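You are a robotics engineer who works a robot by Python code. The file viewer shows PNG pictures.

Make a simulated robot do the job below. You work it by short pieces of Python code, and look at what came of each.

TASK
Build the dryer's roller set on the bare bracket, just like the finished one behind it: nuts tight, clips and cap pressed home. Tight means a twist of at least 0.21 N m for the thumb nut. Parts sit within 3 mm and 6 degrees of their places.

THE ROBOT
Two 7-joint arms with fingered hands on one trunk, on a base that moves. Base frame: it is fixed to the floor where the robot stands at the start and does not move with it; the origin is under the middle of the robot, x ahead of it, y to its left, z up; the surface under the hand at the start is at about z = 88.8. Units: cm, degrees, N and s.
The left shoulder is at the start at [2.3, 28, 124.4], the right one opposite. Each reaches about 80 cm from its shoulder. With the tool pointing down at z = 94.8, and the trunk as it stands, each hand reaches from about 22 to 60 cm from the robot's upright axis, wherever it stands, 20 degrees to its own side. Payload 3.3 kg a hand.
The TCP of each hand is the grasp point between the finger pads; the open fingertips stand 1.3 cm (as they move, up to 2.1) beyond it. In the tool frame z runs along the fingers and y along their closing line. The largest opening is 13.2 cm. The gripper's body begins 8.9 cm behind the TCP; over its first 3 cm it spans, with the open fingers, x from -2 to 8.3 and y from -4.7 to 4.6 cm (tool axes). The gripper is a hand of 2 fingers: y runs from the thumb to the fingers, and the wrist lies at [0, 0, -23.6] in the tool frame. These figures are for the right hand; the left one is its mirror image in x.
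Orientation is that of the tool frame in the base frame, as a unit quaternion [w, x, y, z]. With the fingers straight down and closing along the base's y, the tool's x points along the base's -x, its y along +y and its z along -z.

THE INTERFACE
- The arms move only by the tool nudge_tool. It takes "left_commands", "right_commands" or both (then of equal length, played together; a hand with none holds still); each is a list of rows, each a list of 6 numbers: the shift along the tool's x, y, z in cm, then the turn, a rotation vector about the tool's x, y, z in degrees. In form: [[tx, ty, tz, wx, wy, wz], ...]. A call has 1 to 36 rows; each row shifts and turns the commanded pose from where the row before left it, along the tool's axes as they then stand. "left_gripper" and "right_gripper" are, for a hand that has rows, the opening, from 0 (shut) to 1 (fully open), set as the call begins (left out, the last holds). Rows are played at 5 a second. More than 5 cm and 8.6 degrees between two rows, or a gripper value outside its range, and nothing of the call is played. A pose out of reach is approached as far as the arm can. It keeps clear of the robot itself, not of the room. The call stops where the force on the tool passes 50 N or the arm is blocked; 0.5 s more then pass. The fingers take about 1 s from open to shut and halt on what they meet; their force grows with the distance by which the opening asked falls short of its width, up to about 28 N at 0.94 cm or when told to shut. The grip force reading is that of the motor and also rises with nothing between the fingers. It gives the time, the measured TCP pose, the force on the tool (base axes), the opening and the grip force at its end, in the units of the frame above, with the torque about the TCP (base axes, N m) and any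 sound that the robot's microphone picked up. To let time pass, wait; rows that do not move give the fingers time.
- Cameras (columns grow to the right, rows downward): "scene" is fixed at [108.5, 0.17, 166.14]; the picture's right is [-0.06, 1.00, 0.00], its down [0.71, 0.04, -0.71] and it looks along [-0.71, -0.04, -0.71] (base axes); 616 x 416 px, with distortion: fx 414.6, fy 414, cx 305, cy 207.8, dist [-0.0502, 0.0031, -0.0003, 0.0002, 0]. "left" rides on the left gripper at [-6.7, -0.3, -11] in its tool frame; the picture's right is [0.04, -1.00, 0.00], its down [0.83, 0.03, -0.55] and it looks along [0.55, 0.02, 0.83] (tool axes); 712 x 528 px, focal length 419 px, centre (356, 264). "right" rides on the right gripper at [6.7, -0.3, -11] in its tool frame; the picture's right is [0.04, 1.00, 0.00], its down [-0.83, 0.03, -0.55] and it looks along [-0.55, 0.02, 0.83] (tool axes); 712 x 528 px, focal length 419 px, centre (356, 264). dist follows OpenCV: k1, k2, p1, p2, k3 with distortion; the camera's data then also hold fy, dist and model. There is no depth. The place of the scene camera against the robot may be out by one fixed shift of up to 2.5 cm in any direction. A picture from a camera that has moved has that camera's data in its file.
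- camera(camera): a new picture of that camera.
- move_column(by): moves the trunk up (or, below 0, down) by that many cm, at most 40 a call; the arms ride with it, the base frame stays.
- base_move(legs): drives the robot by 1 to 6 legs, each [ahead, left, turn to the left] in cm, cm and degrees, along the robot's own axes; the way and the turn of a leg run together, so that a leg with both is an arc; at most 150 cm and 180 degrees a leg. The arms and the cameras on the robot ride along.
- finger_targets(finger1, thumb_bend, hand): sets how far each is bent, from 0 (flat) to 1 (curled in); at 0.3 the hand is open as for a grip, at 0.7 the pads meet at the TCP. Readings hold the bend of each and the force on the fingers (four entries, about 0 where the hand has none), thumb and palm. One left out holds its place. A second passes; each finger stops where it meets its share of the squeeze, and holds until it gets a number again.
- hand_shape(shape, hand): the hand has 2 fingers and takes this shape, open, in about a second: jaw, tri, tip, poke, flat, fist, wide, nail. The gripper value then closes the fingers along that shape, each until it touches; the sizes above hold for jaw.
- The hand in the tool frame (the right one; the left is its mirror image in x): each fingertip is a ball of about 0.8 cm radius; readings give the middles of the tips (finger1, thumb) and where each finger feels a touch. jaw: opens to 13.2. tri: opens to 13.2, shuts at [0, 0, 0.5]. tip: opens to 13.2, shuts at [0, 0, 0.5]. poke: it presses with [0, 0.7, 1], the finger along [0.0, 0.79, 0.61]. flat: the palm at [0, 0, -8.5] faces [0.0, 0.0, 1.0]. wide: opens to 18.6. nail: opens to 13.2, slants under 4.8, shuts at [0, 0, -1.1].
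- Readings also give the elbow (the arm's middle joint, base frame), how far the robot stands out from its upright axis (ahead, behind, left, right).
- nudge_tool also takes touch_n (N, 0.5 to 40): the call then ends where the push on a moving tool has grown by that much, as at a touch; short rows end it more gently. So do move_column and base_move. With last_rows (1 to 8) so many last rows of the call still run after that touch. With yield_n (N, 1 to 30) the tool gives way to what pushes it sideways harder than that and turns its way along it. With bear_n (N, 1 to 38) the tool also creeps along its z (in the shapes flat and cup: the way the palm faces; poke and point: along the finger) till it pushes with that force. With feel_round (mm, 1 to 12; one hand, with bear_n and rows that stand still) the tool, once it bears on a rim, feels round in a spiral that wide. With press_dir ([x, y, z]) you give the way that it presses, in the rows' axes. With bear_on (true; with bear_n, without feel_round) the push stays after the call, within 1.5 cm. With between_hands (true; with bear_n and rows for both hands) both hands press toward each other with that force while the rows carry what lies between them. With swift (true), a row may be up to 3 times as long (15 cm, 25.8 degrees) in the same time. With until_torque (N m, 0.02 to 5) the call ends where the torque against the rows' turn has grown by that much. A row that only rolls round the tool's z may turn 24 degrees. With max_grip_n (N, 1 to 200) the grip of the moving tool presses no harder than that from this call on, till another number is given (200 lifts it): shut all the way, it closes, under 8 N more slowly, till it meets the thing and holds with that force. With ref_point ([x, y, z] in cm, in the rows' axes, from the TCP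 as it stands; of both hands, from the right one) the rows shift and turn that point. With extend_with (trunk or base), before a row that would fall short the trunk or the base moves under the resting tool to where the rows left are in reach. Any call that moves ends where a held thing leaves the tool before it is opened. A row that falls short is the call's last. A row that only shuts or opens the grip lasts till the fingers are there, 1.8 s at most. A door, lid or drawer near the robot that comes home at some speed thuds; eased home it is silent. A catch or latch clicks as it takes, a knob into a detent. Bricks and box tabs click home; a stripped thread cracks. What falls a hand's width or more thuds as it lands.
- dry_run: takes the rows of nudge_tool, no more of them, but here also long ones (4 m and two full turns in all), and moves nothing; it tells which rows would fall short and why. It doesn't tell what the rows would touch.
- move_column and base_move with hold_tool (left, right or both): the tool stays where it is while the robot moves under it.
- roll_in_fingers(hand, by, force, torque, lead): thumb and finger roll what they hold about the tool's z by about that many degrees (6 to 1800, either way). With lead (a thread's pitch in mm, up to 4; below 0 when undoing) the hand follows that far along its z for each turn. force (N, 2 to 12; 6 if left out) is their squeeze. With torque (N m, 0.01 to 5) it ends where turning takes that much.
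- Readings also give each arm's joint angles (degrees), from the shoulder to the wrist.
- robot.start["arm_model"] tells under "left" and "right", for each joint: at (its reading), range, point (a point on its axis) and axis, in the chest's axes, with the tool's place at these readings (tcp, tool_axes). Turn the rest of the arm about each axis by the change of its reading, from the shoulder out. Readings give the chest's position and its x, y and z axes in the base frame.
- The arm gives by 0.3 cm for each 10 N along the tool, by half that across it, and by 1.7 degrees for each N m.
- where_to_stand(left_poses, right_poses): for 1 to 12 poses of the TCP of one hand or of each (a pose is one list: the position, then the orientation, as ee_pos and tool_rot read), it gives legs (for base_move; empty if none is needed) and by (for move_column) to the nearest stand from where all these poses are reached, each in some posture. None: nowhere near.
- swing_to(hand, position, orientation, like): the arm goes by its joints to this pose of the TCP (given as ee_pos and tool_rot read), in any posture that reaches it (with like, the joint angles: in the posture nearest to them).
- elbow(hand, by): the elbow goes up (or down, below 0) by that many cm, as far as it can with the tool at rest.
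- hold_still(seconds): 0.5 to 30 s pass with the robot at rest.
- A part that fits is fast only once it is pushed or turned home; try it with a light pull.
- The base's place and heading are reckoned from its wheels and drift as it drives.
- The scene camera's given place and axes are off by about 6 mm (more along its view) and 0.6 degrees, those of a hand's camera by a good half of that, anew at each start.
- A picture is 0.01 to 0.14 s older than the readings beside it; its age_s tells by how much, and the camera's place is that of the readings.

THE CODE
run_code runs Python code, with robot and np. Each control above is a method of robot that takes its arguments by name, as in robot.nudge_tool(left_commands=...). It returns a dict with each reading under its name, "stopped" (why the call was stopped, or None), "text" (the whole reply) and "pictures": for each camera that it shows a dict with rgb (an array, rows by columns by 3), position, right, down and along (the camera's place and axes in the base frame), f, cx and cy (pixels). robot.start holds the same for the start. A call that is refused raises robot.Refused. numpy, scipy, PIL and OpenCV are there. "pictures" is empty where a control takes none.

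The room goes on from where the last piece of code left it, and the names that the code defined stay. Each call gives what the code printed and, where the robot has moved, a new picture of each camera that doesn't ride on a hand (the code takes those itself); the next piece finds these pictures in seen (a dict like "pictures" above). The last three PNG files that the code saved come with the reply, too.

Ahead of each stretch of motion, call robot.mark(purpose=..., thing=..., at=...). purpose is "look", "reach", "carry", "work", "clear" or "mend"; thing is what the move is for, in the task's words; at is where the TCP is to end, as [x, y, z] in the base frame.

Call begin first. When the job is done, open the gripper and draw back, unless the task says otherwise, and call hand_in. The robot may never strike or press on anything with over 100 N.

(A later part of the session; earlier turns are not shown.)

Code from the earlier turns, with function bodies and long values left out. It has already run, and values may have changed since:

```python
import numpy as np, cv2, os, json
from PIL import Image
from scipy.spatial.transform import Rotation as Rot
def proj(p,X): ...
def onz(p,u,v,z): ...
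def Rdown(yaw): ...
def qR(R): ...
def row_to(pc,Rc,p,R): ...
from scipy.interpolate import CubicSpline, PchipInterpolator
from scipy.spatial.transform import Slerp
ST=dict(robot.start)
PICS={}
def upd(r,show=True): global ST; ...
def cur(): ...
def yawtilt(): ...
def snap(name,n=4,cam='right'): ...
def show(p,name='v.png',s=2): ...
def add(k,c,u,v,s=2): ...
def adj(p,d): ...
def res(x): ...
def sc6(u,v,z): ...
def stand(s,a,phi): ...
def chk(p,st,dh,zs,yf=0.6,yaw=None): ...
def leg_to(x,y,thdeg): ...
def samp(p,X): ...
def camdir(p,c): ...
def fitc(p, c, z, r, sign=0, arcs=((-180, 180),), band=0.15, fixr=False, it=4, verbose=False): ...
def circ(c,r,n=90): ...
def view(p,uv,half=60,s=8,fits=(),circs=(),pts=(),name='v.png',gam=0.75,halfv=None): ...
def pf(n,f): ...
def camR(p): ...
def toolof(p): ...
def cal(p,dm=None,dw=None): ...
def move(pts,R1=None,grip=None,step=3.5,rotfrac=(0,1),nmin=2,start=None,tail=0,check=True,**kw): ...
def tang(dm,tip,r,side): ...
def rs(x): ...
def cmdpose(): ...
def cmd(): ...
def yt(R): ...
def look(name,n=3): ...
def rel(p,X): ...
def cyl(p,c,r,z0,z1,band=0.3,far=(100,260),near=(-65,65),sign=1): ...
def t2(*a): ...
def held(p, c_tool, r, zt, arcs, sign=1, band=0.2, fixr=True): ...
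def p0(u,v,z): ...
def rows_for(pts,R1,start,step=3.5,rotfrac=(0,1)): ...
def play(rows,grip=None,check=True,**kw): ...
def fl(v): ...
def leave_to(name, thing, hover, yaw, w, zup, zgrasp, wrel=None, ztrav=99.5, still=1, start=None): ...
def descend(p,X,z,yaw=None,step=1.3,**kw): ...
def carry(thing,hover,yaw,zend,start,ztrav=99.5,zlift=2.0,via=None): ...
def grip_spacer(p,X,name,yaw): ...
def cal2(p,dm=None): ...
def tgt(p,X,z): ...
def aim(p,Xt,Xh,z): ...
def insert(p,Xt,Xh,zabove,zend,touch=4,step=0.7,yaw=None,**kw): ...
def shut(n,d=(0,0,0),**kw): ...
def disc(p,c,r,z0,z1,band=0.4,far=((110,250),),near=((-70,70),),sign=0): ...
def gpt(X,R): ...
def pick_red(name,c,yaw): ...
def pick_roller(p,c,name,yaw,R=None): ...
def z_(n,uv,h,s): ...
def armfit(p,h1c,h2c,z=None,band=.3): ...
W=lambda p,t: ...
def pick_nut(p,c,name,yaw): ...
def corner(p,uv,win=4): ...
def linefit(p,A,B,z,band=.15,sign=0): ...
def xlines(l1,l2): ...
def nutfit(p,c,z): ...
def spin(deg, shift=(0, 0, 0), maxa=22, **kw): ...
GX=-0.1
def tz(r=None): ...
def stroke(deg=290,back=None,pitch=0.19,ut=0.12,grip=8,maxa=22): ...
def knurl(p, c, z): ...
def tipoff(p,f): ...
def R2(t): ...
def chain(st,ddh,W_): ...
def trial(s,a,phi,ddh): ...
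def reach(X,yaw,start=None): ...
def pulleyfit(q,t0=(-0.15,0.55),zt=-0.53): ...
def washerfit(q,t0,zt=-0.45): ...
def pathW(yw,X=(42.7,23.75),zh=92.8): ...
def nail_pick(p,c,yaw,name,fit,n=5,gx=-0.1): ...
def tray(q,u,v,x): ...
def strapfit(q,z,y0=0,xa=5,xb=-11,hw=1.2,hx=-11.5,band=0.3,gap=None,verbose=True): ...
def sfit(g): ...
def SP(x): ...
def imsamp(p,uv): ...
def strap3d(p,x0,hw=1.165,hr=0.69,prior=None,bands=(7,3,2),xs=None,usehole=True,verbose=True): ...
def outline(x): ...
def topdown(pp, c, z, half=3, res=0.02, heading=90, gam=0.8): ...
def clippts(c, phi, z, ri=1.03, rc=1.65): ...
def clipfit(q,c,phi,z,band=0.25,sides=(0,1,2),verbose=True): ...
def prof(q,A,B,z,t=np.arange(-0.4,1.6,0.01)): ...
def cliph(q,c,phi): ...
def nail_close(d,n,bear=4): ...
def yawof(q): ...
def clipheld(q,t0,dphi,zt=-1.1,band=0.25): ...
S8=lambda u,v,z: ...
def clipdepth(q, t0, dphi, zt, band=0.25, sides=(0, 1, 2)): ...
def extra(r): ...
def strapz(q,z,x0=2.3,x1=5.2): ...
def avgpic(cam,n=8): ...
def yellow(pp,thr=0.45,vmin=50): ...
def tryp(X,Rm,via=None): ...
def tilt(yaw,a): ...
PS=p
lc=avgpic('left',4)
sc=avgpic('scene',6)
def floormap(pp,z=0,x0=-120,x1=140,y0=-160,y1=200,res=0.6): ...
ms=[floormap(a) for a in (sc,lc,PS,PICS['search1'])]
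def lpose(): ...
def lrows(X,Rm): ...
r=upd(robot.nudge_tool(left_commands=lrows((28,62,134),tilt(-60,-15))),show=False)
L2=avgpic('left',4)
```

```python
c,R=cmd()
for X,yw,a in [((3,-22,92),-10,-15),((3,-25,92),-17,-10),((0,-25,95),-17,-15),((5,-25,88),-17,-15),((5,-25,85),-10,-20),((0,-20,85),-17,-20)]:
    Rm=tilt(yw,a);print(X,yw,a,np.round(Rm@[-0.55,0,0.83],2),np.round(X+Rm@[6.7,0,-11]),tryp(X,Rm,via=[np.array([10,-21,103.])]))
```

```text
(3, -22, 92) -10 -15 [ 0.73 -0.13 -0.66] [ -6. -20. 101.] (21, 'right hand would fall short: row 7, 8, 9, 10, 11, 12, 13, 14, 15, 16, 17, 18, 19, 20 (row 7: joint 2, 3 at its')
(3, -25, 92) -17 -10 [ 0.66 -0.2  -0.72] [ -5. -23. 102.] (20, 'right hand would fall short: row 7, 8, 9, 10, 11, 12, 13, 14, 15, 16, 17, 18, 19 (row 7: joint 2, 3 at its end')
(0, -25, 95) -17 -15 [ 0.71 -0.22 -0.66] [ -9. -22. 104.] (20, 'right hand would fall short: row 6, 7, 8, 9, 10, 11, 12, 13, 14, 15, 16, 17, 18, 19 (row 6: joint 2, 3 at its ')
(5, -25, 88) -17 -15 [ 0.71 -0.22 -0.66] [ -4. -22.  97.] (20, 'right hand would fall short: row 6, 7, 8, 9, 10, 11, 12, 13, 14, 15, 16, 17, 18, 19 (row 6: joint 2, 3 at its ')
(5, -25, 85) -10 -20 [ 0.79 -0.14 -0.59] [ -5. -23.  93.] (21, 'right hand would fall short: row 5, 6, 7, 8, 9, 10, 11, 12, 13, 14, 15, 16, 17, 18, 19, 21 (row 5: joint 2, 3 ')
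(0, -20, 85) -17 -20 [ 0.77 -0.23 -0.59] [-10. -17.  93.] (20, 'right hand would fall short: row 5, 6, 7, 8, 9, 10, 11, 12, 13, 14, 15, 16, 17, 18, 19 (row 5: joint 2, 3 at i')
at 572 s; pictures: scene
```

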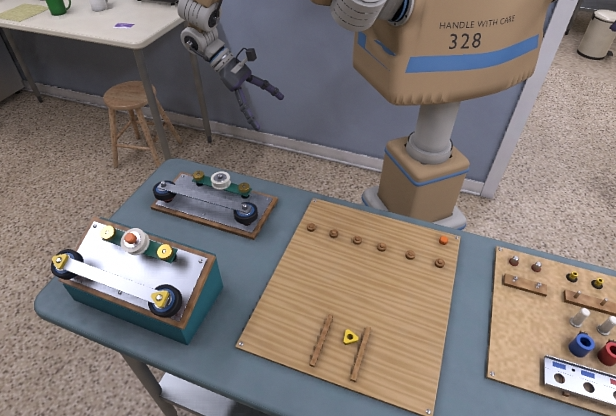

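```python
for X,yw,a in [((25,68,100),-35,-78),((28,70,100),-35,-75),((30,72,98),-30,-75),((30,75,100),-40,-70),((32,70,95),-20,-75),((32,75,95),-35,-80),((30,78,105),-35,-70)]:
    Rm=tilt(yw,a);rows=lrows(X,Rm);al=Rm@np.array([0.55,0,0.83])
    print(X,yw,a,np.round(al,2),np.round(X+Rm@[-6.7,0,-11]),len(rows),robot.dry_run(left_commands=rows)['text'][:150].replace('\n',' '))
```

```text
(25, 68, 100) -35 -78 [ 0.57 -0.4  -0.71] [ 17.  73. 109.] 13 left hand would fall short: row 4, 5, 6, 7, 8, 9, 10, 11, 12, 13 (row 4: joint 1, 3, 7 at its end (1 is at the shoulder); short by 2.3 cm and 4.0 degr
(28, 70, 100) -35 -75 [ 0.54 -0.38 -0.75] [ 21.  75. 109.] 12 left hand would fall short: row 4, 5, 6, 7, 8, 9, 10, 11, 12 (row 4: joint 1, 3, 7 at its end (1 is at the shoulder); short by 3.7 cm and 7.0 degrees;
(30, 72, 98) -30 -75 [ 0.57 -0.33 -0.75] [ 22.  76. 107.] 13 left hand would fall short: row 4, 5, 6, 7, 8, 9, 10, 11, 12, 13 (row 4: joint 1, 3, 7 at its end (1 is at the shoulder); short by 3.1 cm and 5.0 degr
(30, 75, 100) -40 -70 [ 0.45 -0.38 -0.8 ] [ 24.  80. 110.] 12 left hand would fall short: row 3, 4, 5, 6, 7, 8, 9, 10, 11, 12 (row 3: joint 1, 7 at its end (1 is at the shoulder); short by 3.5 cm and 5.0 degrees;
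(32, 70, 95) -20 -75 [ 0.62 -0.23 -0.75] [ 24.  73. 104.] 13 left hand would fall short: row 5, 6, 7, 8, 9, 10, 11, 12, 13 (row 5: joint 7 at its end (1 is at the shoulder); short by 3.7 cm and 6.0 degrees; anot
(32, 75, 95) -35 -80 [ 0.59 -0.41 -0.69] [ 24.  81. 104.] 14 left hand would fall short: row 3, 4, 5, 6, 7, 8, 9, 10, 11, 12, 13, 14 (row 3: joint 1, 3, 7 at its end (1 is at the shoulder); short by 1.1 cm and 2
(30, 78, 105) -35 -70 [ 0.48 -0.34 -0.8 ] [ 23.  83. 115.] 11 left hand would fall short: row 2, 3, 4, 5, 6, 7, 8, 9, 10, 11 (row 2: joint 1, 7 at its end (1 is at the shoulder); short by 0.8 cm and 1.0 degrees;
at 572 s; pictures: scene
```

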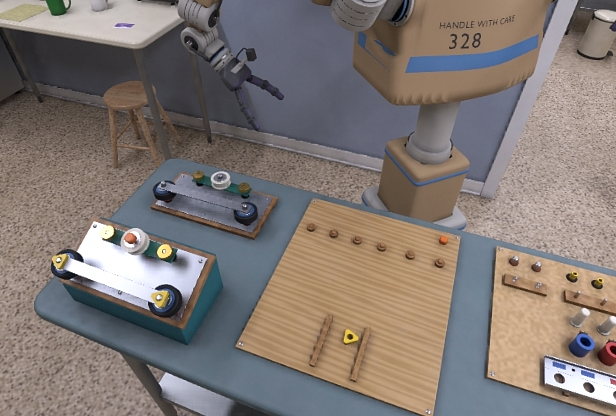

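```python
def multi(start,way,amax=8.2,dmax=4.0):
    # way: list of (position, rotation); smooth rows through them
    P=[start[0]]+[np.array(w[0],float) for w in way];Rs=Rot.from_matrix(np.array([start[1]]+[w[1] for w in way]))
    seg=[max(np.linalg.norm(P[i+1]-P[i])/dmax,np.degrees((Rs[i].inv()*Rs[i+1]).magnitude())/amax,0.05) for i in range(len(way))]
    s=np.r_[0,np.cumsum(seg)];f=PchipInterpolator(s,np.array(P));sl=Slerp(s,Rs);n=int(np.ceil(s[-1]))+2
    while True:
        w=np.ones(n);w[0]=w[-1]=0.4;w[1]=w[-2]=0.8 if n>4 else w[1];u=np.r_[0,np.cumsum(w)]/w.sum()*s[-1];u[-1]=s[-1]
        ps=f(u);Rr=sl(u).as_matrix();rows=[row_to(ps[i],Rr[i],ps[i+1],Rr[i+1]) for i in range(n)];A=np.array(rows)
        if np.linalg.norm(A[:,:3],axis=1).max()<4.9 and np.linalg.norm(A[:,3:],axis=1).max()<8.5: return rows
        n+=1
cands={}
for X,yw,a in [((22,70,100),130,12),((24,72,98),135,15),((20,72,102),125,12),((26,72,95),130,15),((24,75,100),140,15)]:
    Rm=tilt(yw,a);cl,Rl=lpose();rows=multi((cl,Rl),[((cl+X)/2+[2,0,0],Rdown(35)),(X,Rm)]);al=Rm@np.array([0.55,0,0.83]);cands[(X,yw,a)]=rows
    print(X,yw,a,np.round(al,2),np.round(X+Rm@[-6.7,0,-11]),len(rows),robot.dry_run(left_commands=rows)['text'][:150].replace('\n',' '))
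```

```text
(22, 70, 100) 130 12 [ 0.46 -0.54 -0.7 ] [ 16.  77. 109.] 25 every row is in reach left fingertips at the last pose, as now bent (base frame): [[16.4, 65.1, 99.6], [27.8, 74.7, 99.6]]
(24, 72, 98) 135 15 [ 0.53 -0.53 -0.66] [ 17.  79. 107.] 26 every row is in reach left fingertips at the last pose, as now bent (base frame): [[18.8, 66.6, 97.6], [29.3, 77.1, 97.6]]
(20, 72, 102) 125 12 [ 0.41 -0.58 -0.7 ] [ 15.  79. 111.] 25 every row is in reach left fingertips at the last pose, as now bent (base frame): [[13.9, 67.6, 101.6], [26.1, 76.1, 101.6]]
(26, 72, 95) 130 15 [ 0.48 -0.57 -0.66] [ 20.  79. 104.] 25 every row is in reach left fingertips at the last pose, as now bent (base frame): [[20.3, 67.0, 94.6], [31.7, 76.6, 94.6]]
(24, 75, 100) 140 15 [ 0.57 -0.48 -0.66] [ 17.  81. 109.] 26 every row is in reach left fingertips at the last pose, as now bent (base frame): [[19.3, 69.2, 99.6], [28.8, 80.6, 99.6]]
at 572 s; pictures: scene
```

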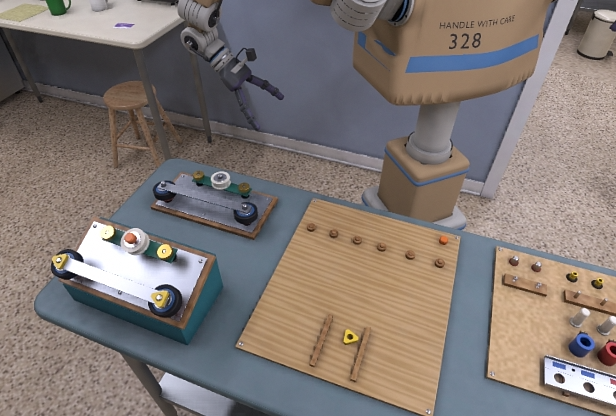

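```python
robot.mark(purpose='look',thing='yellow clip',at=[24,72,98])
r=upd(robot.nudge_tool(left_commands=cands[((24,72,98),135,15)]),show=False);extra(r);print(r['left_ee_pos'],r['stopped'])
L3=avgpic('left',4);print(yellow(L3,0.33,35));show(L3,'v.png',1.8)
```

```text
["left joints allow a turn about the tool's z of: [150.0, -200.0]"]
[23.69, 71.82, 98.08] None
[([575, 379], 299), ([514, 393], 310), ([459, 406], 263), ([292, 511], 76)]
at 579 s; pictures: scene, v.png
```

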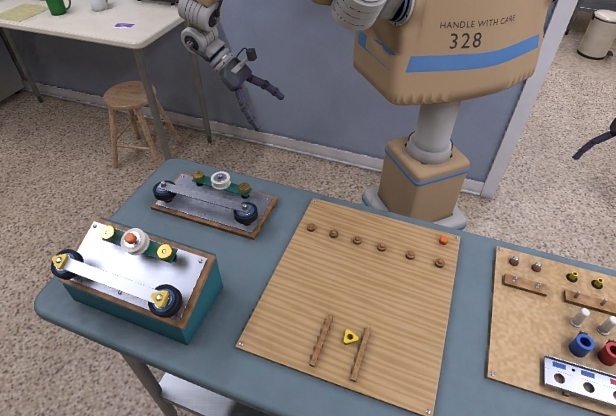

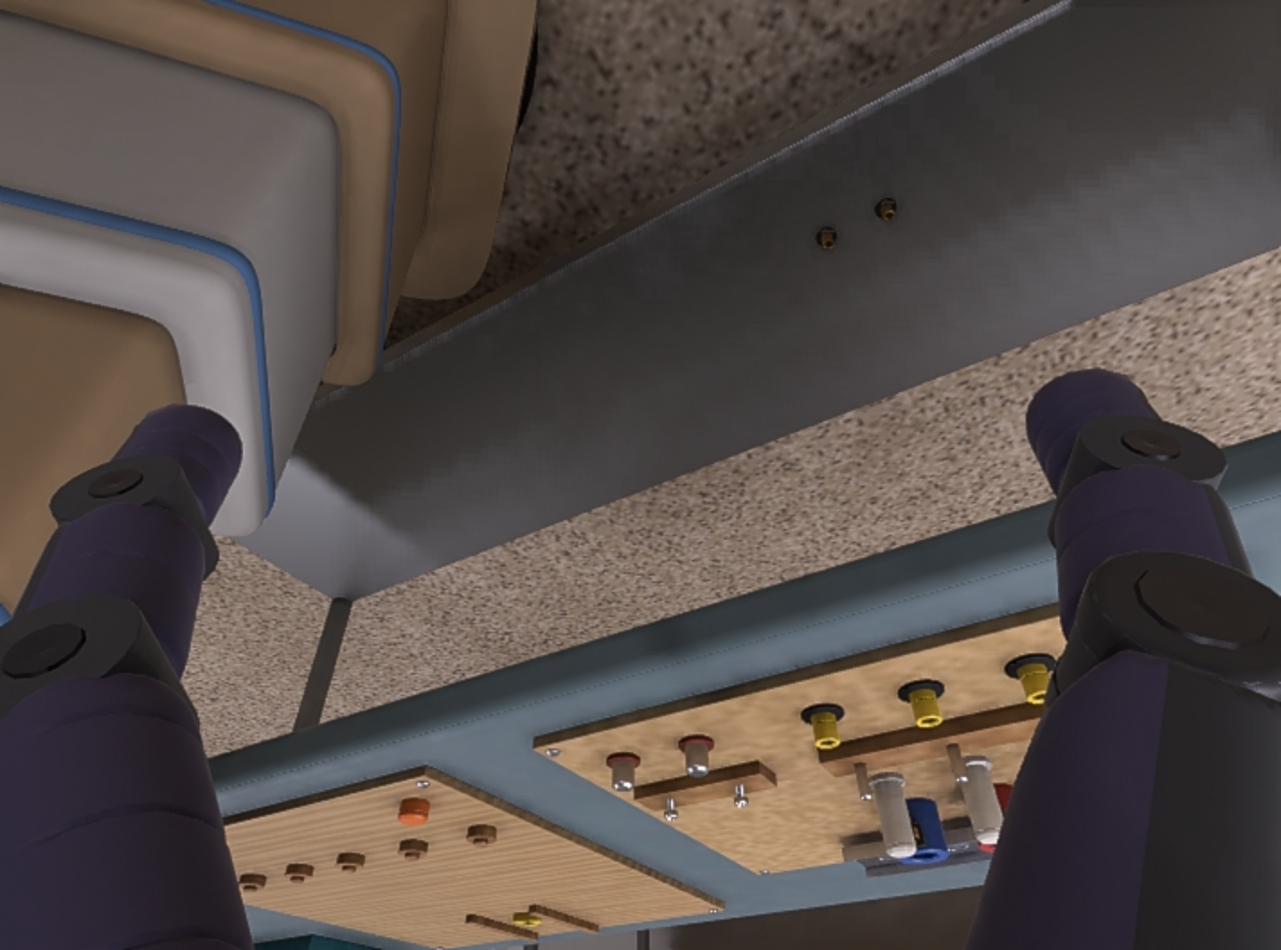

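```python
from scipy.ndimage import gaussian_filter,median_filter,maximum_filter
def ymap(pp):
    a=gaussian_filter(pp['rgb'].astype(float),(1,1,0));y=(a[...,1]-a[...,2]-0.6*np.abs(a[...,0]-a[...,1]))/(a[...,1]+25);return y
sc=avgpic('scene',8);PS2=avgpic('right',4)
allp={'scene':sc,'left0':lc,'L2':L2,'L3':L3,'PS':PS2,'search1':PICS['search1'],'search0':PICS['search0'],'p4':PICS['p4_postA_clip']}
tiles=[]
for n,pp in allp.items():
    y=ymap(pp);y=y-median_filter(y[::2,::2],13).repeat(2,0).repeat(2,1)[:y.shape[0],:y.shape[1]];m=(y==maximum_filter(y,15))&(y>0.075)
    vs,us=np.nonzero(m);o=np.argsort(-y[vs,us])[:24]
    print(n,[(int(us[i]),int(vs[i]),round(float(y[vs[i],us[i]]),2)) for i in o])
    row=[view(pp,(us[i],vs[i]),12,2,name=None) for i in o];row+=[np.zeros((48,48,3),np.uint8)]*(24-len(row));tiles.append(np.hstack(row))
Image.fromarray(np.vstack(tiles)).resize((1382,461)).save('v.png')
def floormask(pp):
    a=pp['rgb'].astype(float);g=a.mean(2);hf=gaussian_filter(np.abs(g-gaussian_filter(g,2.5)),5)/gaussian_filter(g,5);s=gaussian_filter(a,(4,4,0))
    rg=s[...,0]/s[...,1];gb=s[...,1]/s[...,2]
    return (hf>0.028)&(rg>1.04)&(rg<1.25)&(gb>1.03)&(gb<1.22)
acc=None
for n,pp in allp.items():
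    q=dict(pp);q['rgb']=(pp['rgb']*floormask(pp)[...,None]).astype(np.uint8);im=floormap(q,0,-150,200,-250,250,0.5)
    acc=im if acc is None else np.where(acc.sum(2,keepdims=True)>60,acc,im)
for xx in range(-150,200,50): cv2.putText(acc,str(xx),(2,int((xx+150)/.5)+12),0,0.45,(0,255,255),1)
for yy in range(-200,250,50): cv2.putText(acc,str(yy),(int((yy+250)/.5),12),0,0.45,(0,255,255),1)
Image.fromarray(acc).save('v2.png')
```

```text
scene [(166, 295, 0.48), (200, 178, 0.43), (160, 254, 0.39), (247, 190, 0.39), (352, 336, 0.37), (62, 264, 0.36), (572, 276, 0.36), (183, 328, 0.35), (597, 282, 0.34), (114, 234, 0.29), (159, 320, 0.28), (615, 363, 0.26), (214, 260, 0.22), (471, 69, 0.22), (237, 346, 0.21), (487, 376, 0.21), (431, 71, 0.21), (204, 283, 0.19), (192, 310, 0.19), (316, 0, 0.18), (276, 200, 0.18), (389, 145, 0.17), (597, 348, 0.17), (196, 301, 0.17)]
left0 [(0, 396, 0.24), (425, 443, 0.23), (525, 425, 0.22), (603, 237, 0.22), (503, 429, 0.22), (566, 421, 0.21), (513, 427, 0.21), (493, 431, 0.21), (459, 437, 0.21), (449, 439, 0.21), (549, 421, 0.21), (481, 433, 0.21), (537, 423, 0.2), (471, 435, 0.2), (585, 384, 0.2), (51, 331, 0.19), (437, 441, 0.18), (96, 257, 0.18), (599, 33, 0.17), (577, 403, 0.16), (607, 319, 0.15), (359, 505, 0.15), (72, 335, 0.15), (357, 486, 0.14)]
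L2 [(104, 78, 0.43), (112, 82, 0.41), (165, 12, 0.4), (133, 46, 0.39), (142, 50, 0.38), (603, 237, 0.22), (0, 396, 0.22), (617, 311, 0.19), (609, 317, 0.19), (96, 257, 0.18), (72, 335, 0.18), (51, 331, 0.17), (242, 0, 0.16), (118, 126, 0.14), (629, 307, 0.12), (0, 91, 0.12), (36, 125, 0.12), (631, 527, 0.11), (35, 335, 0.11), (594, 268, 0.11), (595, 257, 0.1), (12, 166, 0.1), (127, 271, 0.09), (583, 387, 0.09)]
L3 [(576, 371, 0.35), (575, 387, 0.35), (289, 510, 0.35), (461, 401, 0.34), (511, 387, 0.34), (514, 400, 0.33), (458, 412, 0.33), (510, 466, 0.33), (299, 413, 0.21), (603, 237, 0.19), (0, 396, 0.19), (564, 432, 0.19), (585, 337, 0.18), (617, 311, 0.17), (609, 317, 0.16), (398, 501, 0.15), (96, 257, 0.15), (127, 456, 0.14), (51, 331, 0.14), (135, 500, 0.13), (238, 427, 0.13), (72, 335, 0.13), (64, 331, 0.11), (631, 527, 0.11)]
PS [(547, 321, 0.34), (549, 348, 0.33), (541, 335, 0.26), (578, 356, 0.24), (561, 356, 0.23), (582, 319, 0.23), (685, 249, 0.23), (615, 251, 0.2), (451, 128, 0.19), (637, 325, 0.18), (497, 233, 0.18), (114, 235, 0.17), (110, 313, 0.17), (677, 294, 0.17), (709, 388, 0.16), (571, 491, 0.16), (102, 307, 0.16), (639, 236, 0.15), (574, 233, 0.15), (656, 323, 0.14), (559, 403, 0.13), (541, 411, 0.12), (123, 266, 0.12), (693, 315, 0.11)]
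search1 [(401, 142, 0.34), (403, 109, 0.33), (434, 109, 0.33), (388, 277, 0.32), (709, 265, 0.31), (373, 276, 0.31), (428, 146, 0.28), (711, 297, 0.26), (694, 285, 0.25), (581, 47, 0.23), (561, 65, 0.22), (555, 84, 0.21), (677, 294, 0.21), (615, 251, 0.19), (116, 237, 0.19), (687, 312, 0.19), (678, 271, 0.18), (711, 388, 0.17), (110, 315, 0.16), (635, 327, 0.15), (643, 323, 0.15), (658, 323, 0.15), (616, 17, 0.15), (592, 407, 0.14)]
search0 [(693, 287, 0.34), (710, 325, 0.32), (700, 308, 0.32), (711, 290, 0.3), (667, 305, 0.28), (317, 161, 0.27), (305, 185, 0.25), (647, 337, 0.21), (228, 303, 0.2), (653, 317, 0.2), (195, 288, 0.2), (645, 312, 0.19), (640, 366, 0.19), (247, 301, 0.19), (629, 302, 0.19), (131, 377, 0.19), (114, 368, 0.18), (711, 384, 0.18), (100, 313, 0.17), (163, 345, 0.14), (175, 335, 0.14), (169, 268, 0.14), (183, 327, 0.14), (305, 208, 0.14)]
p4 [(317, 203, 0.41), (305, 215, 0.39), (711, 406, 0.33), (693, 387, 0.33), (711, 375, 0.33), (703, 396, 0.29), (331, 195, 0.28), (157, 377, 0.27), (337, 287, 0.25), (431, 246, 0.23), (577, 350, 0.21), (193, 349, 0.21), (579, 317, 0.21), (136, 360, 0.2), (276, 240, 0.2), (669, 383, 0.19), (209, 339, 0.17), (548, 484, 0.15), (410, 242, 0.15), (211, 272, 0.15), (130, 309, 0.14), (177, 361, 0.14), (299, 235, 0.14), (548, 473, 0.13)]
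at 579 s; pictures: v.png, v2.png
```

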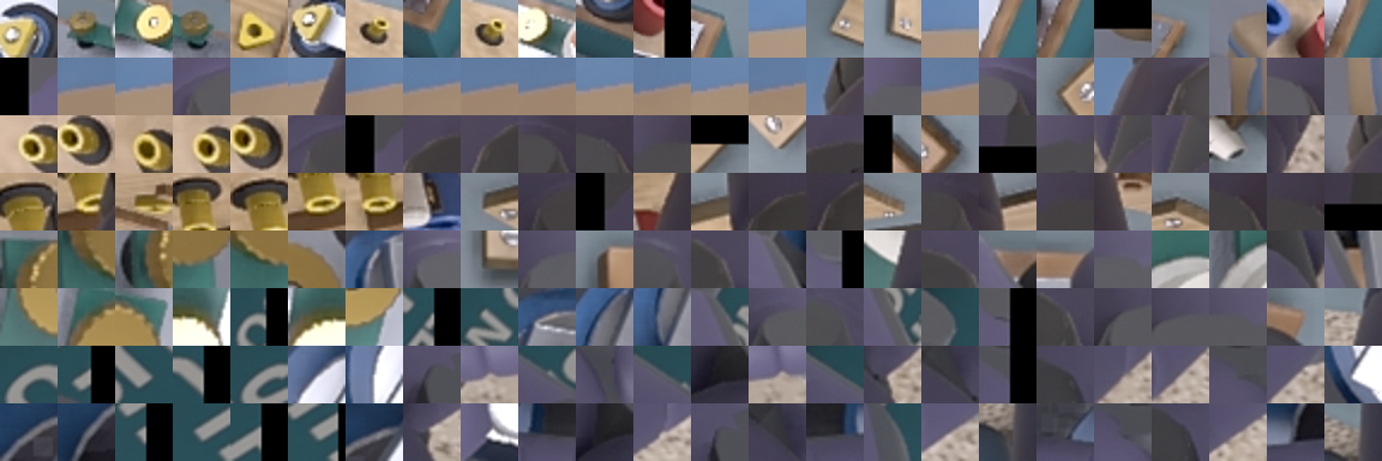

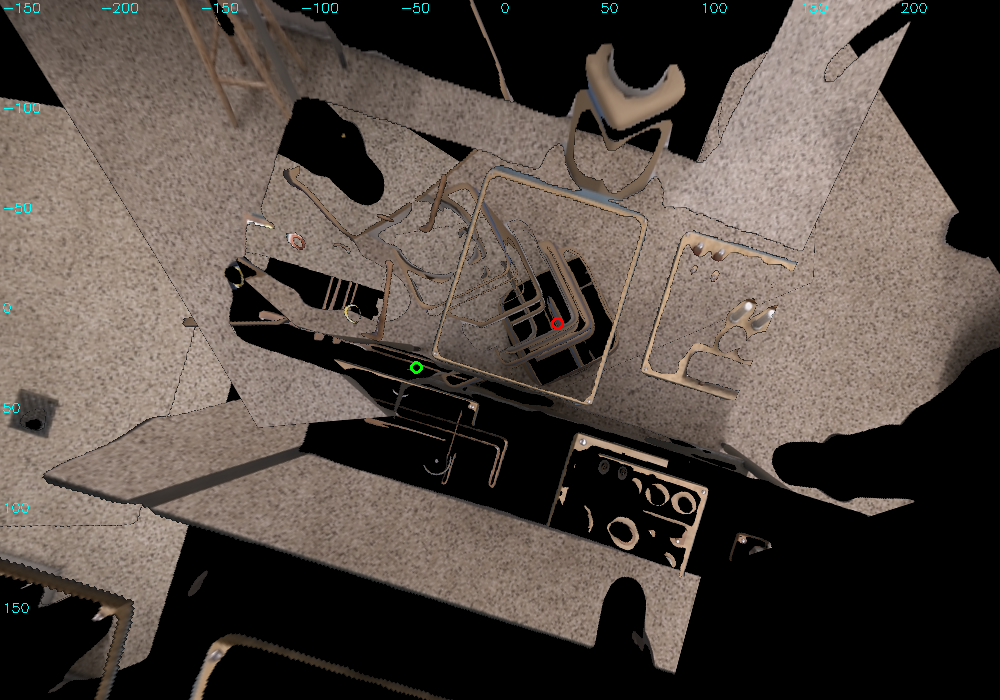

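```python
view(L3,[475,124],40,12,halfv=25,name='v.png',gam=0.5)
def tablemask(pp):
    s=gaussian_filter(pp['rgb'].astype(float),(1,1,0));rg=s[...,0]/s[...,1];gb=s[...,1]/s[...,2]
    return (rg>0.72)&(rg<0.92)&(gb>0.85)&(gb<1.0)&(s[...,1]>55)
acc=None
for n in ('scene','search1','search0','p4','PS','L3'):
    pp=allp[n];q=dict(pp);q['rgb']=(pp['rgb']*tablemask(pp)[...,None]).astype(np.uint8)
    if n=='scene': q['position']=np.array(pp['position'])+[2.3,-0.9,0]
    im=floormap(q,88.05,5,100,-75,45,0.11)
    acc=im if acc is None else np.where(acc.sum(2,keepdims=True)>100,acc,im)
for xx in range(10,100,10): cv2.putText(acc,str(xx),(2,int((xx-5)/.11)+5),0,0.45,(0,255,255),1)
for yy in range(-70,45,10): cv2.putText(acc,str(yy),(int((yy+75)/.11),12),0,0.45,(0,255,255),1)
Image.fromarray(acc).save('v2.png')
```

```text
at 579 s; pictures: v.png, v2.png
```

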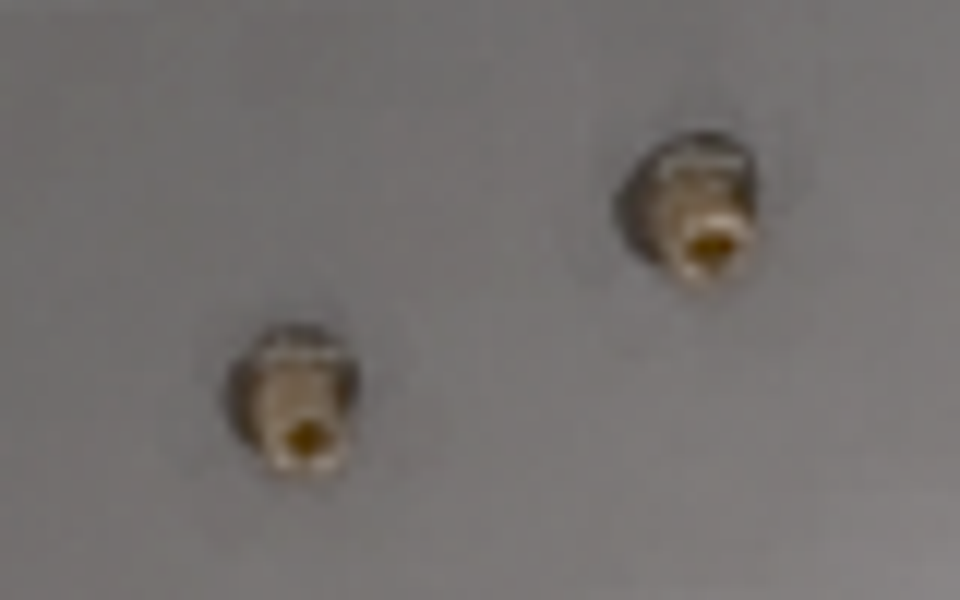

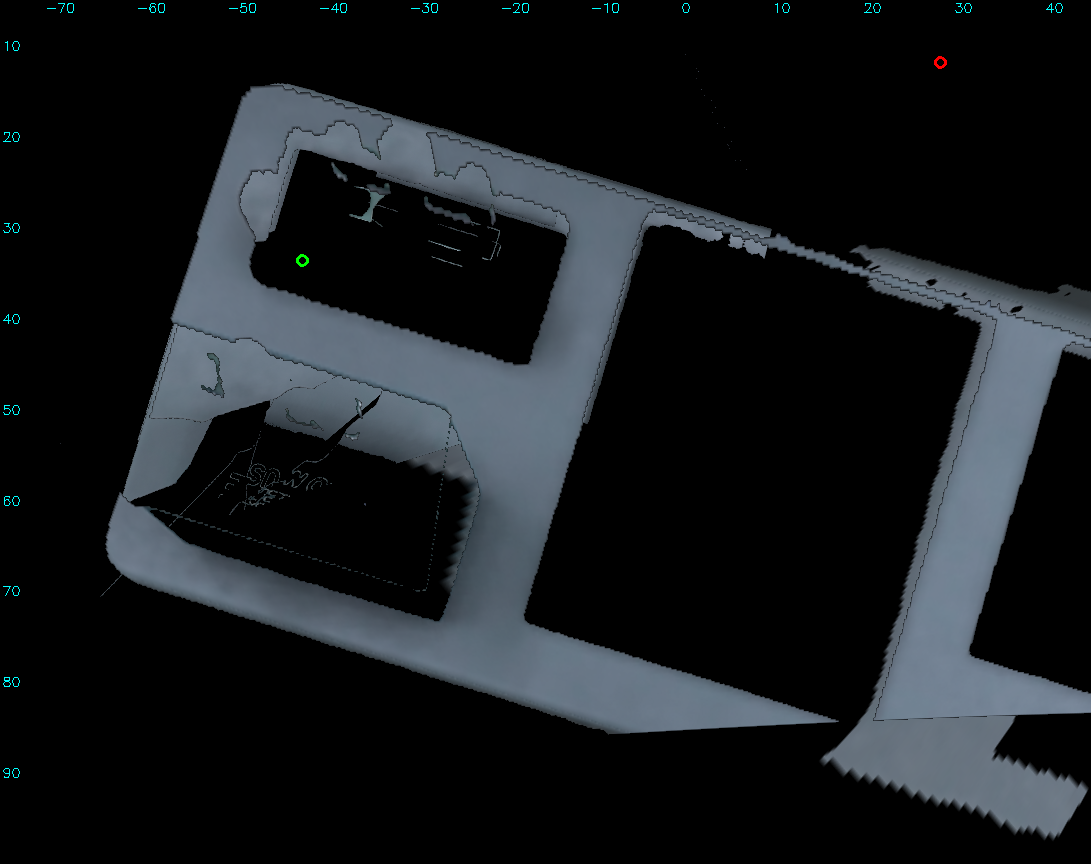

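```python
c,R=cmd();cands={}
def outw(yaw,a,b): return Rot.from_rotvec(np.radians(b)*np.array([-0.956,0.292,0])).as_matrix()@tilt(yaw,a)
for key in [((20,-60,108),73,35,0),((22,-58,108),-17,20,25),((22,-60,108),-17,20,30),((24,-62,110),-17,25,35),((22,-62,110),-40,15,35)]:
    X,yw,a,b=key;Rm=outw(yw,a,b);rows=multi((c,R),[((24,-35,108),Rdown((yw-107)/2)),(X,Rm)]);cands[key]=rows
    print(key,'z',np.round(Rm[:,2],2),'look',np.round(Rm@[-0.55,0,0.83],2),np.round(X+Rm@[6.7,0,-11]),len(rows),robot.dry_run(right_commands=rows)['text'][:110].replace('\n',' '))
```

```text
((20, -60, 108), 73, 35, 0) z [-0.17 -0.55 -0.82] look [-0.01 -0.02 -1.  ] [ 20. -59. 121.] 26 every row is in reach right fingertips at the last pose, as now bent (base frame): [[12.8, -58.2, 107.6], [27.
((22, -58, 108), -17, 20, 25) z [-0.44 -0.28 -0.85] look [ 0.1  -0.46 -0.88] [ 21. -52. 119.] 16 right hand would fall short: row 15, 16 (row 15: joint 3 at its end (1 is at the shoulder); short by 2.8 cm an
((22, -60, 108), -17, 20, 30) z [-0.46 -0.35 -0.81] look [ 0.08 -0.53 -0.84] [ 21. -53. 119.] 17 right hand would fall short: row 15, 16, 17 (row 15: joint 3 at its end (1 is at the shoulder); short by 0.6 c
((24, -62, 110), -17, 25, 35) z [-0.56 -0.37 -0.74] look [-0.02 -0.58 -0.81] [ 25. -55. 120.] 17 right hand would fall short: row 15, 16, 17 (row 15: joint 3 at its end (1 is at the shoulder); short by 1.7 c
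((22, -62, 110), -40, 15, 35) z [-0.37 -0.38 -0.85] look [ 0.09 -0.7  -0.7 ] [ 21. -53. 119.] 16 right hand would fall short: row 14, 15, 16 (row 14: joint 3 at its end (1 is at the shoulder); short by 0.6 c
at 579 s; pictures: scene
```

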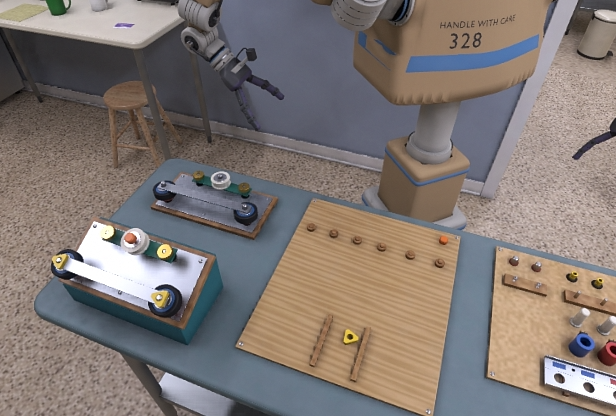

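```python
robot.mark(purpose='look',thing='yellow clip',at=[20,-60,108])
r=play(cands[((20,-60,108),73,35,0)]);extra(r)
P5=avgpic('right',4);print(yellow(P5,0.33,35));show(P5,'v.png',1.8)
```

```text
t 584.5 p [20.01, -60.04, 107.87] yaw 72.9 tilt 35.1 F [-0.4, -0.3, -0.4] w 13.13 g 0.0 stop: None
[]
[([285, 215], 74)]
at 584 s; pictures: scene, v.png
```

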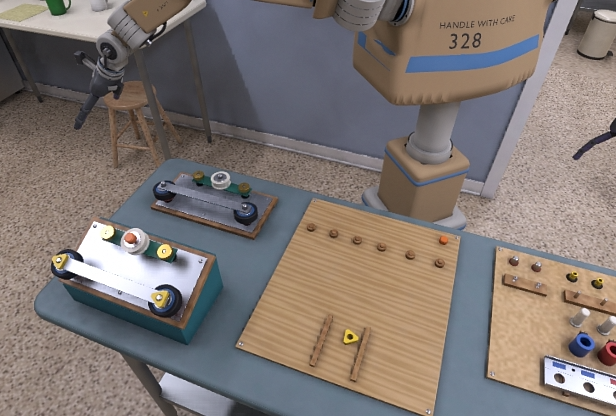

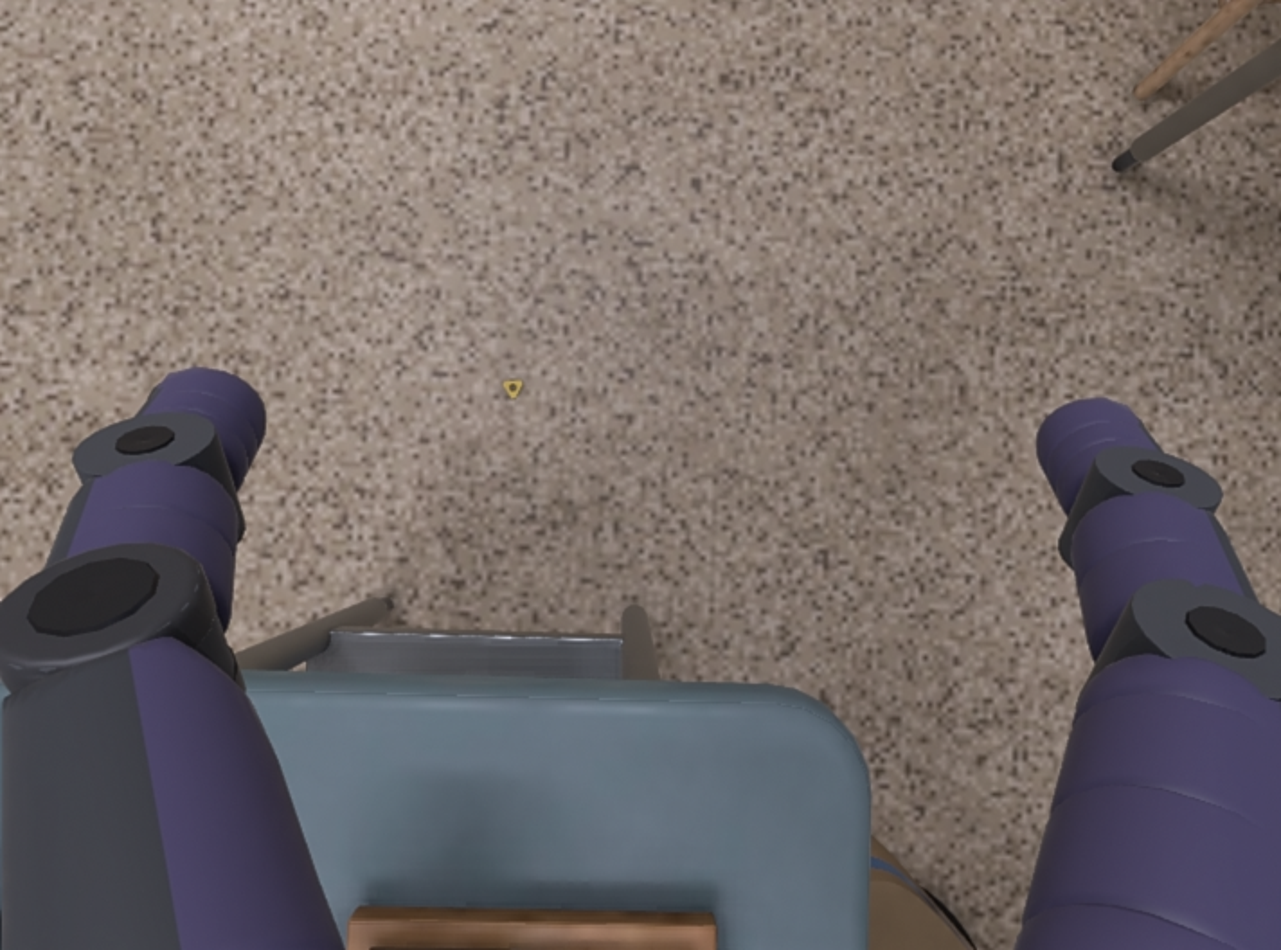

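```python
CF=onz(P5,285,215.3,0.8);print(CF)
print('legs',onz(P5,390/1.8,603/1.8,0),onz(P5,632/1.8,610/1.8,0),'other table leg',onz(P5,1120/1.8,162/1.8,0),'stool',onz(P5,1142/1.8,95/1.8,0))
print('table corner',onz(P5,868/1.8,690/1.8,88.0),onz(P5,250/1.8,676/1.8,88.0))
Image.fromarray(topdown(P5,CF,0.8,4,0.01,0)).save('v.png')
def quat(Rm): q=Rot.from_matrix(Rm).as_quat();return [float(q[3]),float(q[0]),float(q[1]),float(q[2])]
for yw in (-60,0,60):
    for z in (0.3,):
        r=robot.where_to_stand(right_poses=[[float(CF[0]),float(CF[1]),z]+quat(Rdown(yw)),[float(CF[0]),float(CF[1]),10.0]+quat(Rdown(yw))])
        print(yw,z,{k:v for k,v in r.items() if k not in('pictures','text')},r['text'][:300])
print(ST['trunk travel left (down, up)'],ST['chest position'],ST['stands out'])
```

```text
[ 32.79 -80.39   0.8 ]
legs [ 60.4  -52.49   0.  ] [ 23.77 -41.29   0.  ] other table leg [-72.7  -90.81   0.  ] stool [ -79.37 -100.62    0.  ]
table corner [ 12.32 -48.45  88.  ] [ 37.66 -56.09  88.  ]
-60 0.3 {'stopped': None, 'legs': None, 'by': None} legs: None
by: None
0 0.3 {'stopped': None, 'legs': None, 'by': None} legs: None
by: None
60 0.3 {'stopped': None, 'legs': None, 'by': None} legs: None
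by: None
[-66.3, 9.8] [12.05, 28.59, 138.17] [37.5, 37.5, 61.4, 90.4]
at 584 s; pictures: scene, v.png
```

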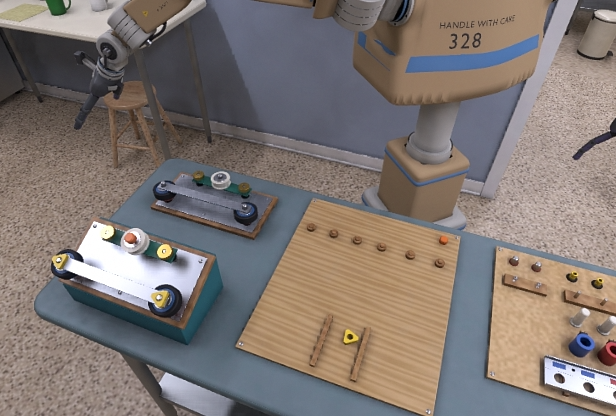

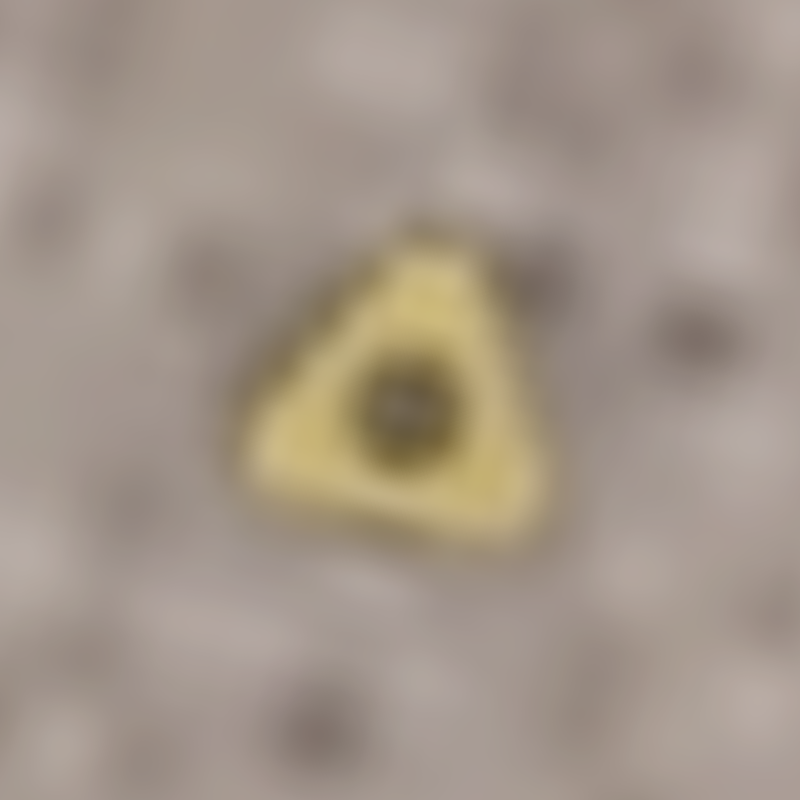

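```python
for z in (2,4,6,8,10,14,18,24):
    out=[]
    for yw in (0,90):
        r=robot.where_to_stand(right_poses=[[float(CF[0]),float(CF[1]),float(z)]+quat(Rdown(yw))]);out.append((r['legs'],r['by']))
    print(z,out)
am=robot.start['arm_model']['right'];print(am)
```

```text
2 [([[-52.5, -75.0, 0.0], [0.0, 0.0, 15.0]], -60.0), ([[-52.5, -75.0, 0.0], [0.0, 0.0, 15.0]], -60.0)]
4 [([[-52.5, -75.0, 0.0], [0.0, 0.0, 15.0]], -60.0), ([[-52.5, -75.0, 0.0], [0.0, 0.0, 15.0]], -60.0)]
6 [([[-52.5, -75.0, 0.0], [0.0, 0.0, 15.0]], -60.0), ([[-52.5, -75.0, 0.0], [0.0, 0.0, 15.0]], -60.0)]
8 [([[-52.5, -75.0, 0.0], [0.0, 0.0, 15.0]], -60.0), ([[-52.5, -75.0, 0.0], [0.0, 0.0, 15.0]], -60.0)]
10 [([[-52.5, -75.0, 0.0], [0.0, 0.0, 15.0]], -60.0), ([[-52.5, -75.0, 0.0], [0.0, 0.0, 15.0]], -60.0)]
14 [([[-52.5, -67.5, 0.0]], -60.0), ([[-52.5, -67.5, 0.0]], -60.0)]
18 [([[-52.5, -60.0, 0.0]], -60.0), ([[-52.5, -60.0, 0.0]], -60.0)]
24 [([[-52.5, -52.5, 0.0]], -60.0), ([[-52.5, -52.5, 0.0]], -60.0)]
{'at': [137.92, 8.87, -111.0, 84.94, -83.71, 47.0, 69.81], 'range': [[-66.0, 170.0], [-23.0, 147.0], [-147.0, 147.0], [2.0, 144.0], [-84.0, 84.0], [-115.0, 115.0], [-172.0, 172.0]], 'point': [[1.6, -21.47, 0.08], [1.6, -28.08, 0.08], [7.36, -29.43, 6.5], [21.84, -29.97, 21.12], [31.92, -12.71, 21.92], [36.87, -14.5, 17.19], [36.98, -14.5, 11.69]], 'axis': [[0.0, -1.0, -0.0005], [0.7444, 0.0003, -0.6677], [0.6597, -0.1546, 0.7354], [-0.658, 0.3538, 0.6647], [0.6251, -0.2353, 0.7442], [0.3451, 0.9385, 0.0068], [0.0202, -0.0001, -0.9998]], 'slides': [False, False, False, False, False, False, False], 'tcp': [37.35, -14.5, -6.44], 'tool_axes': [[-0.9998, 0.0, -0.0202], [0.0, 1.0, -0.0001], [0.0202, -0.0001, -0.9998]]}
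at 584 s; pictures: scene
```

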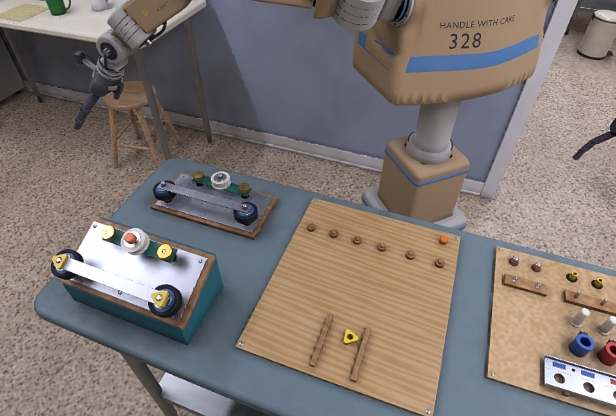

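```python
C2=np.array([69.68,5.35,89.53]);Y2=50
tg=np.r_[(C2-Rdown(Y2)@np.array([GX,0.3,0]))[:2],91.6]
robot.mark(purpose='reach',thing='yellow clip',at=fl([tg[0],tg[1],89.05]))
c,R=cmd()
rows=multi((c,R),[((34,-30,107),Rdown(62)),((55,-5,101),Rdown(53)),((66.5,3.5,95),Rdown(Y2)),(tg,Rdown(Y2))],dmax=4.2);print(len(rows))
r=play(rows,grip=3.8/13.2,max_grip_n=200)
p=look('h_clip2');show(p,'v2.png',1.3);print(p['T'],p['cmd'],r['right_fingertips'],r['right_joint angles'])
fh,phi=clipfit(p,C2,-40,89.53,band=0.45)
t,dphi,fh=clipdepth(p,rel(p,fh['c']),phi-yawof(p),p['T'][2]-89.53)
view(p,fh['uv'],70,7,fits=[fh],name='v.png')
```

```text
23
t 590.1 p [69.84, 4.97, 91.47] yaw 49.8 tilt 0.2 F [-1.3, 0.4, -0.3] w 3.85 g 0.1 stop: None
[69.78  5.02 91.39] [69.88  5.04 91.58] [[-0.05, 2.74, -1.13], [0.0, -2.77, -1.14]] [67.2, 43.6, -87.4, 50.1, -68.9, -3.9, -19.3]
hole [69.63  5.55 89.53] rel [-0.3   0.44  1.86] r 0.638 inl 1.00 phi [-40.2 -40.  -40.2] ri [1.09 1.09 1.09]
clip top [-0.24  0.43  1.73] dphi -89.9 ri [1.08 1.08 1.08] r 0.630 inl 1.00
at 590 s; pictures: scene, v2.png, v.png
```

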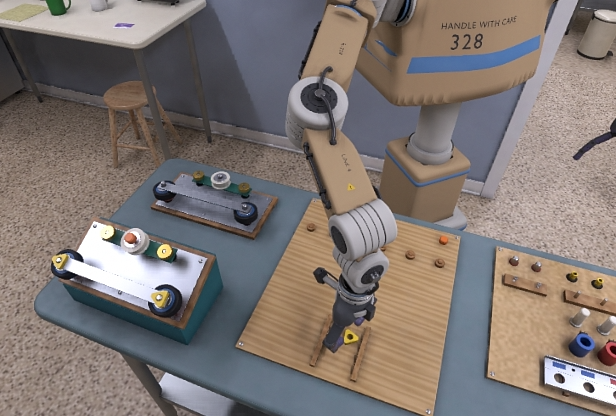

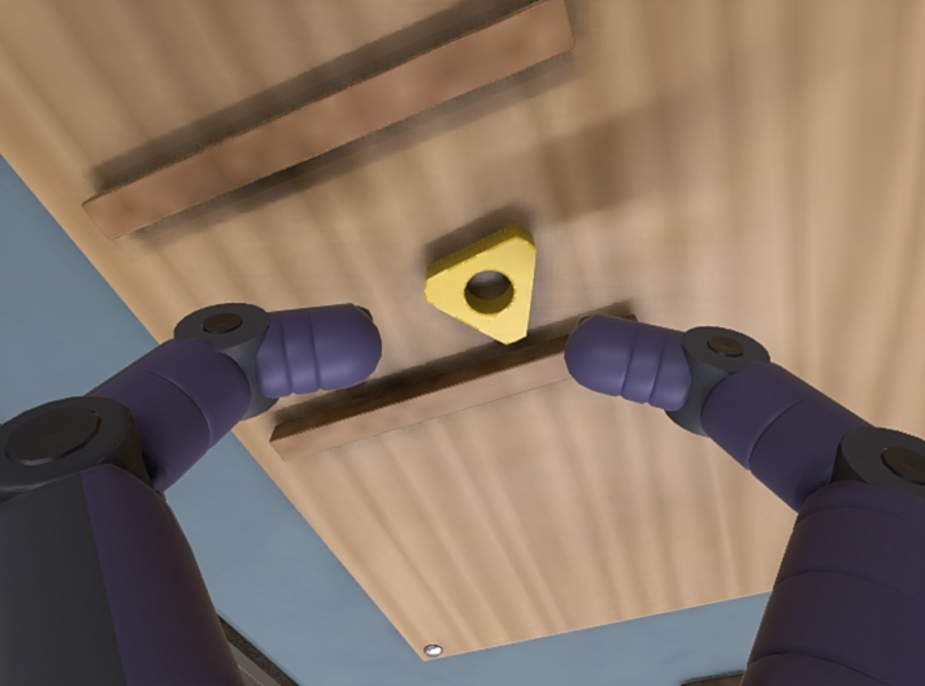

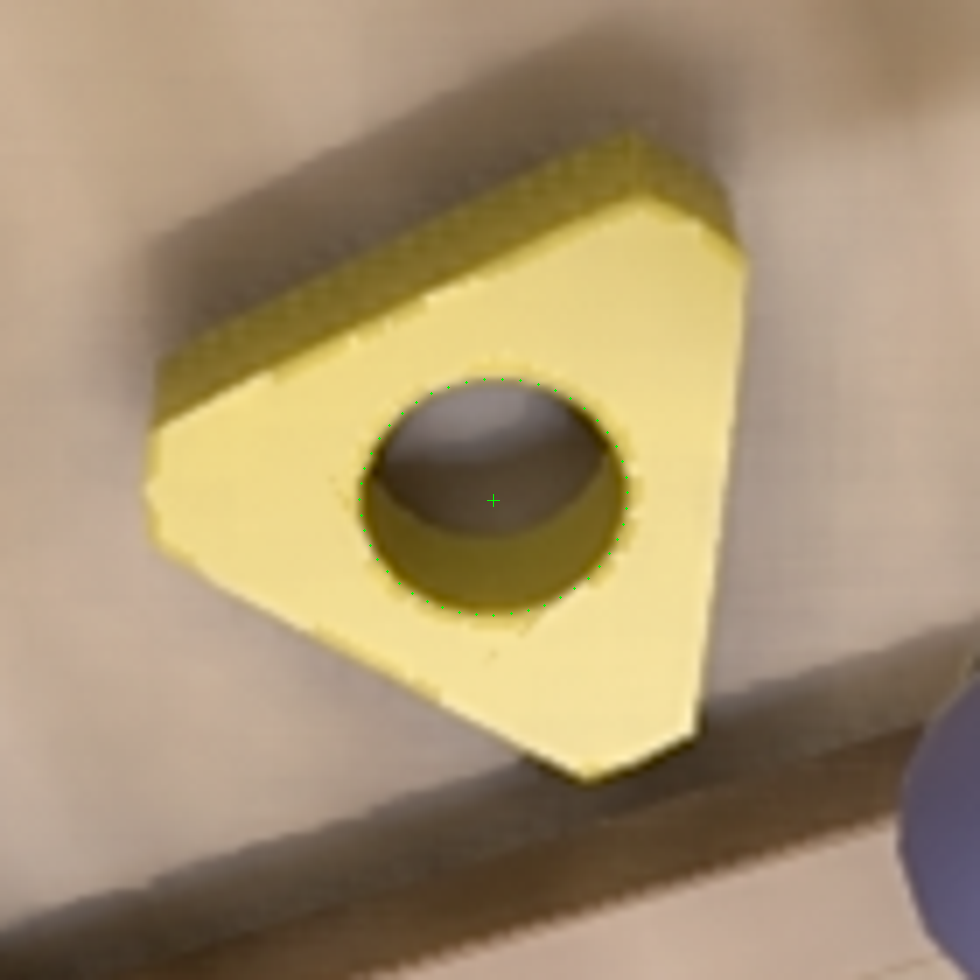

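```python
def clip_down(t,dphi,ys,ztop=-0.42):
    d=np.array([t[0]+0.1,t[1]-ys,t[2]-ztop]);dp=(dphi+90)%180
    dp=dp-180 if dp>90 else dp
    return play([[float(d[0]*.6),float(d[1]*.6),float(d[2]*0.35),0,0,float(-dp)],[float(d[0]*.4),float(d[1]*.4),float(d[2]*0.4),0,0,0],[0,0,float(d[2]*0.25),0,0,0]])
r=clip_down(t,dphi,0.24)
g=look('g_clip2');t,dphi,fh=clipdepth(g,(-0.1,0.24),-90,-0.42);print(g['T'],g['cmd'],r['right_fingertips'],r['right_finger forces'])
view(g,[365,250],110,5,halfv=80,fits=[fh],name='v.png')
```

```text
t 591.3 p [69.7, 5.42, 89.25] yaw 50.3 tilt 0.3 F [-0.3, 0.8, -0.6] w 3.85 g 0.1 stop: None
clip top [-0.05  0.19 -0.37] dphi -90.3 ri [1.08 1.08 1.08] r 0.630 inl 1.00
[69.75  5.32 89.35] [69.82  5.26 89.42] [[-0.05, 2.74, -1.13], [0.0, -2.77, -1.14]] [0.0, 0.0, 0.0, 0.0, 0.0, 0.0]
at 591 s; pictures: scene, v.png
```

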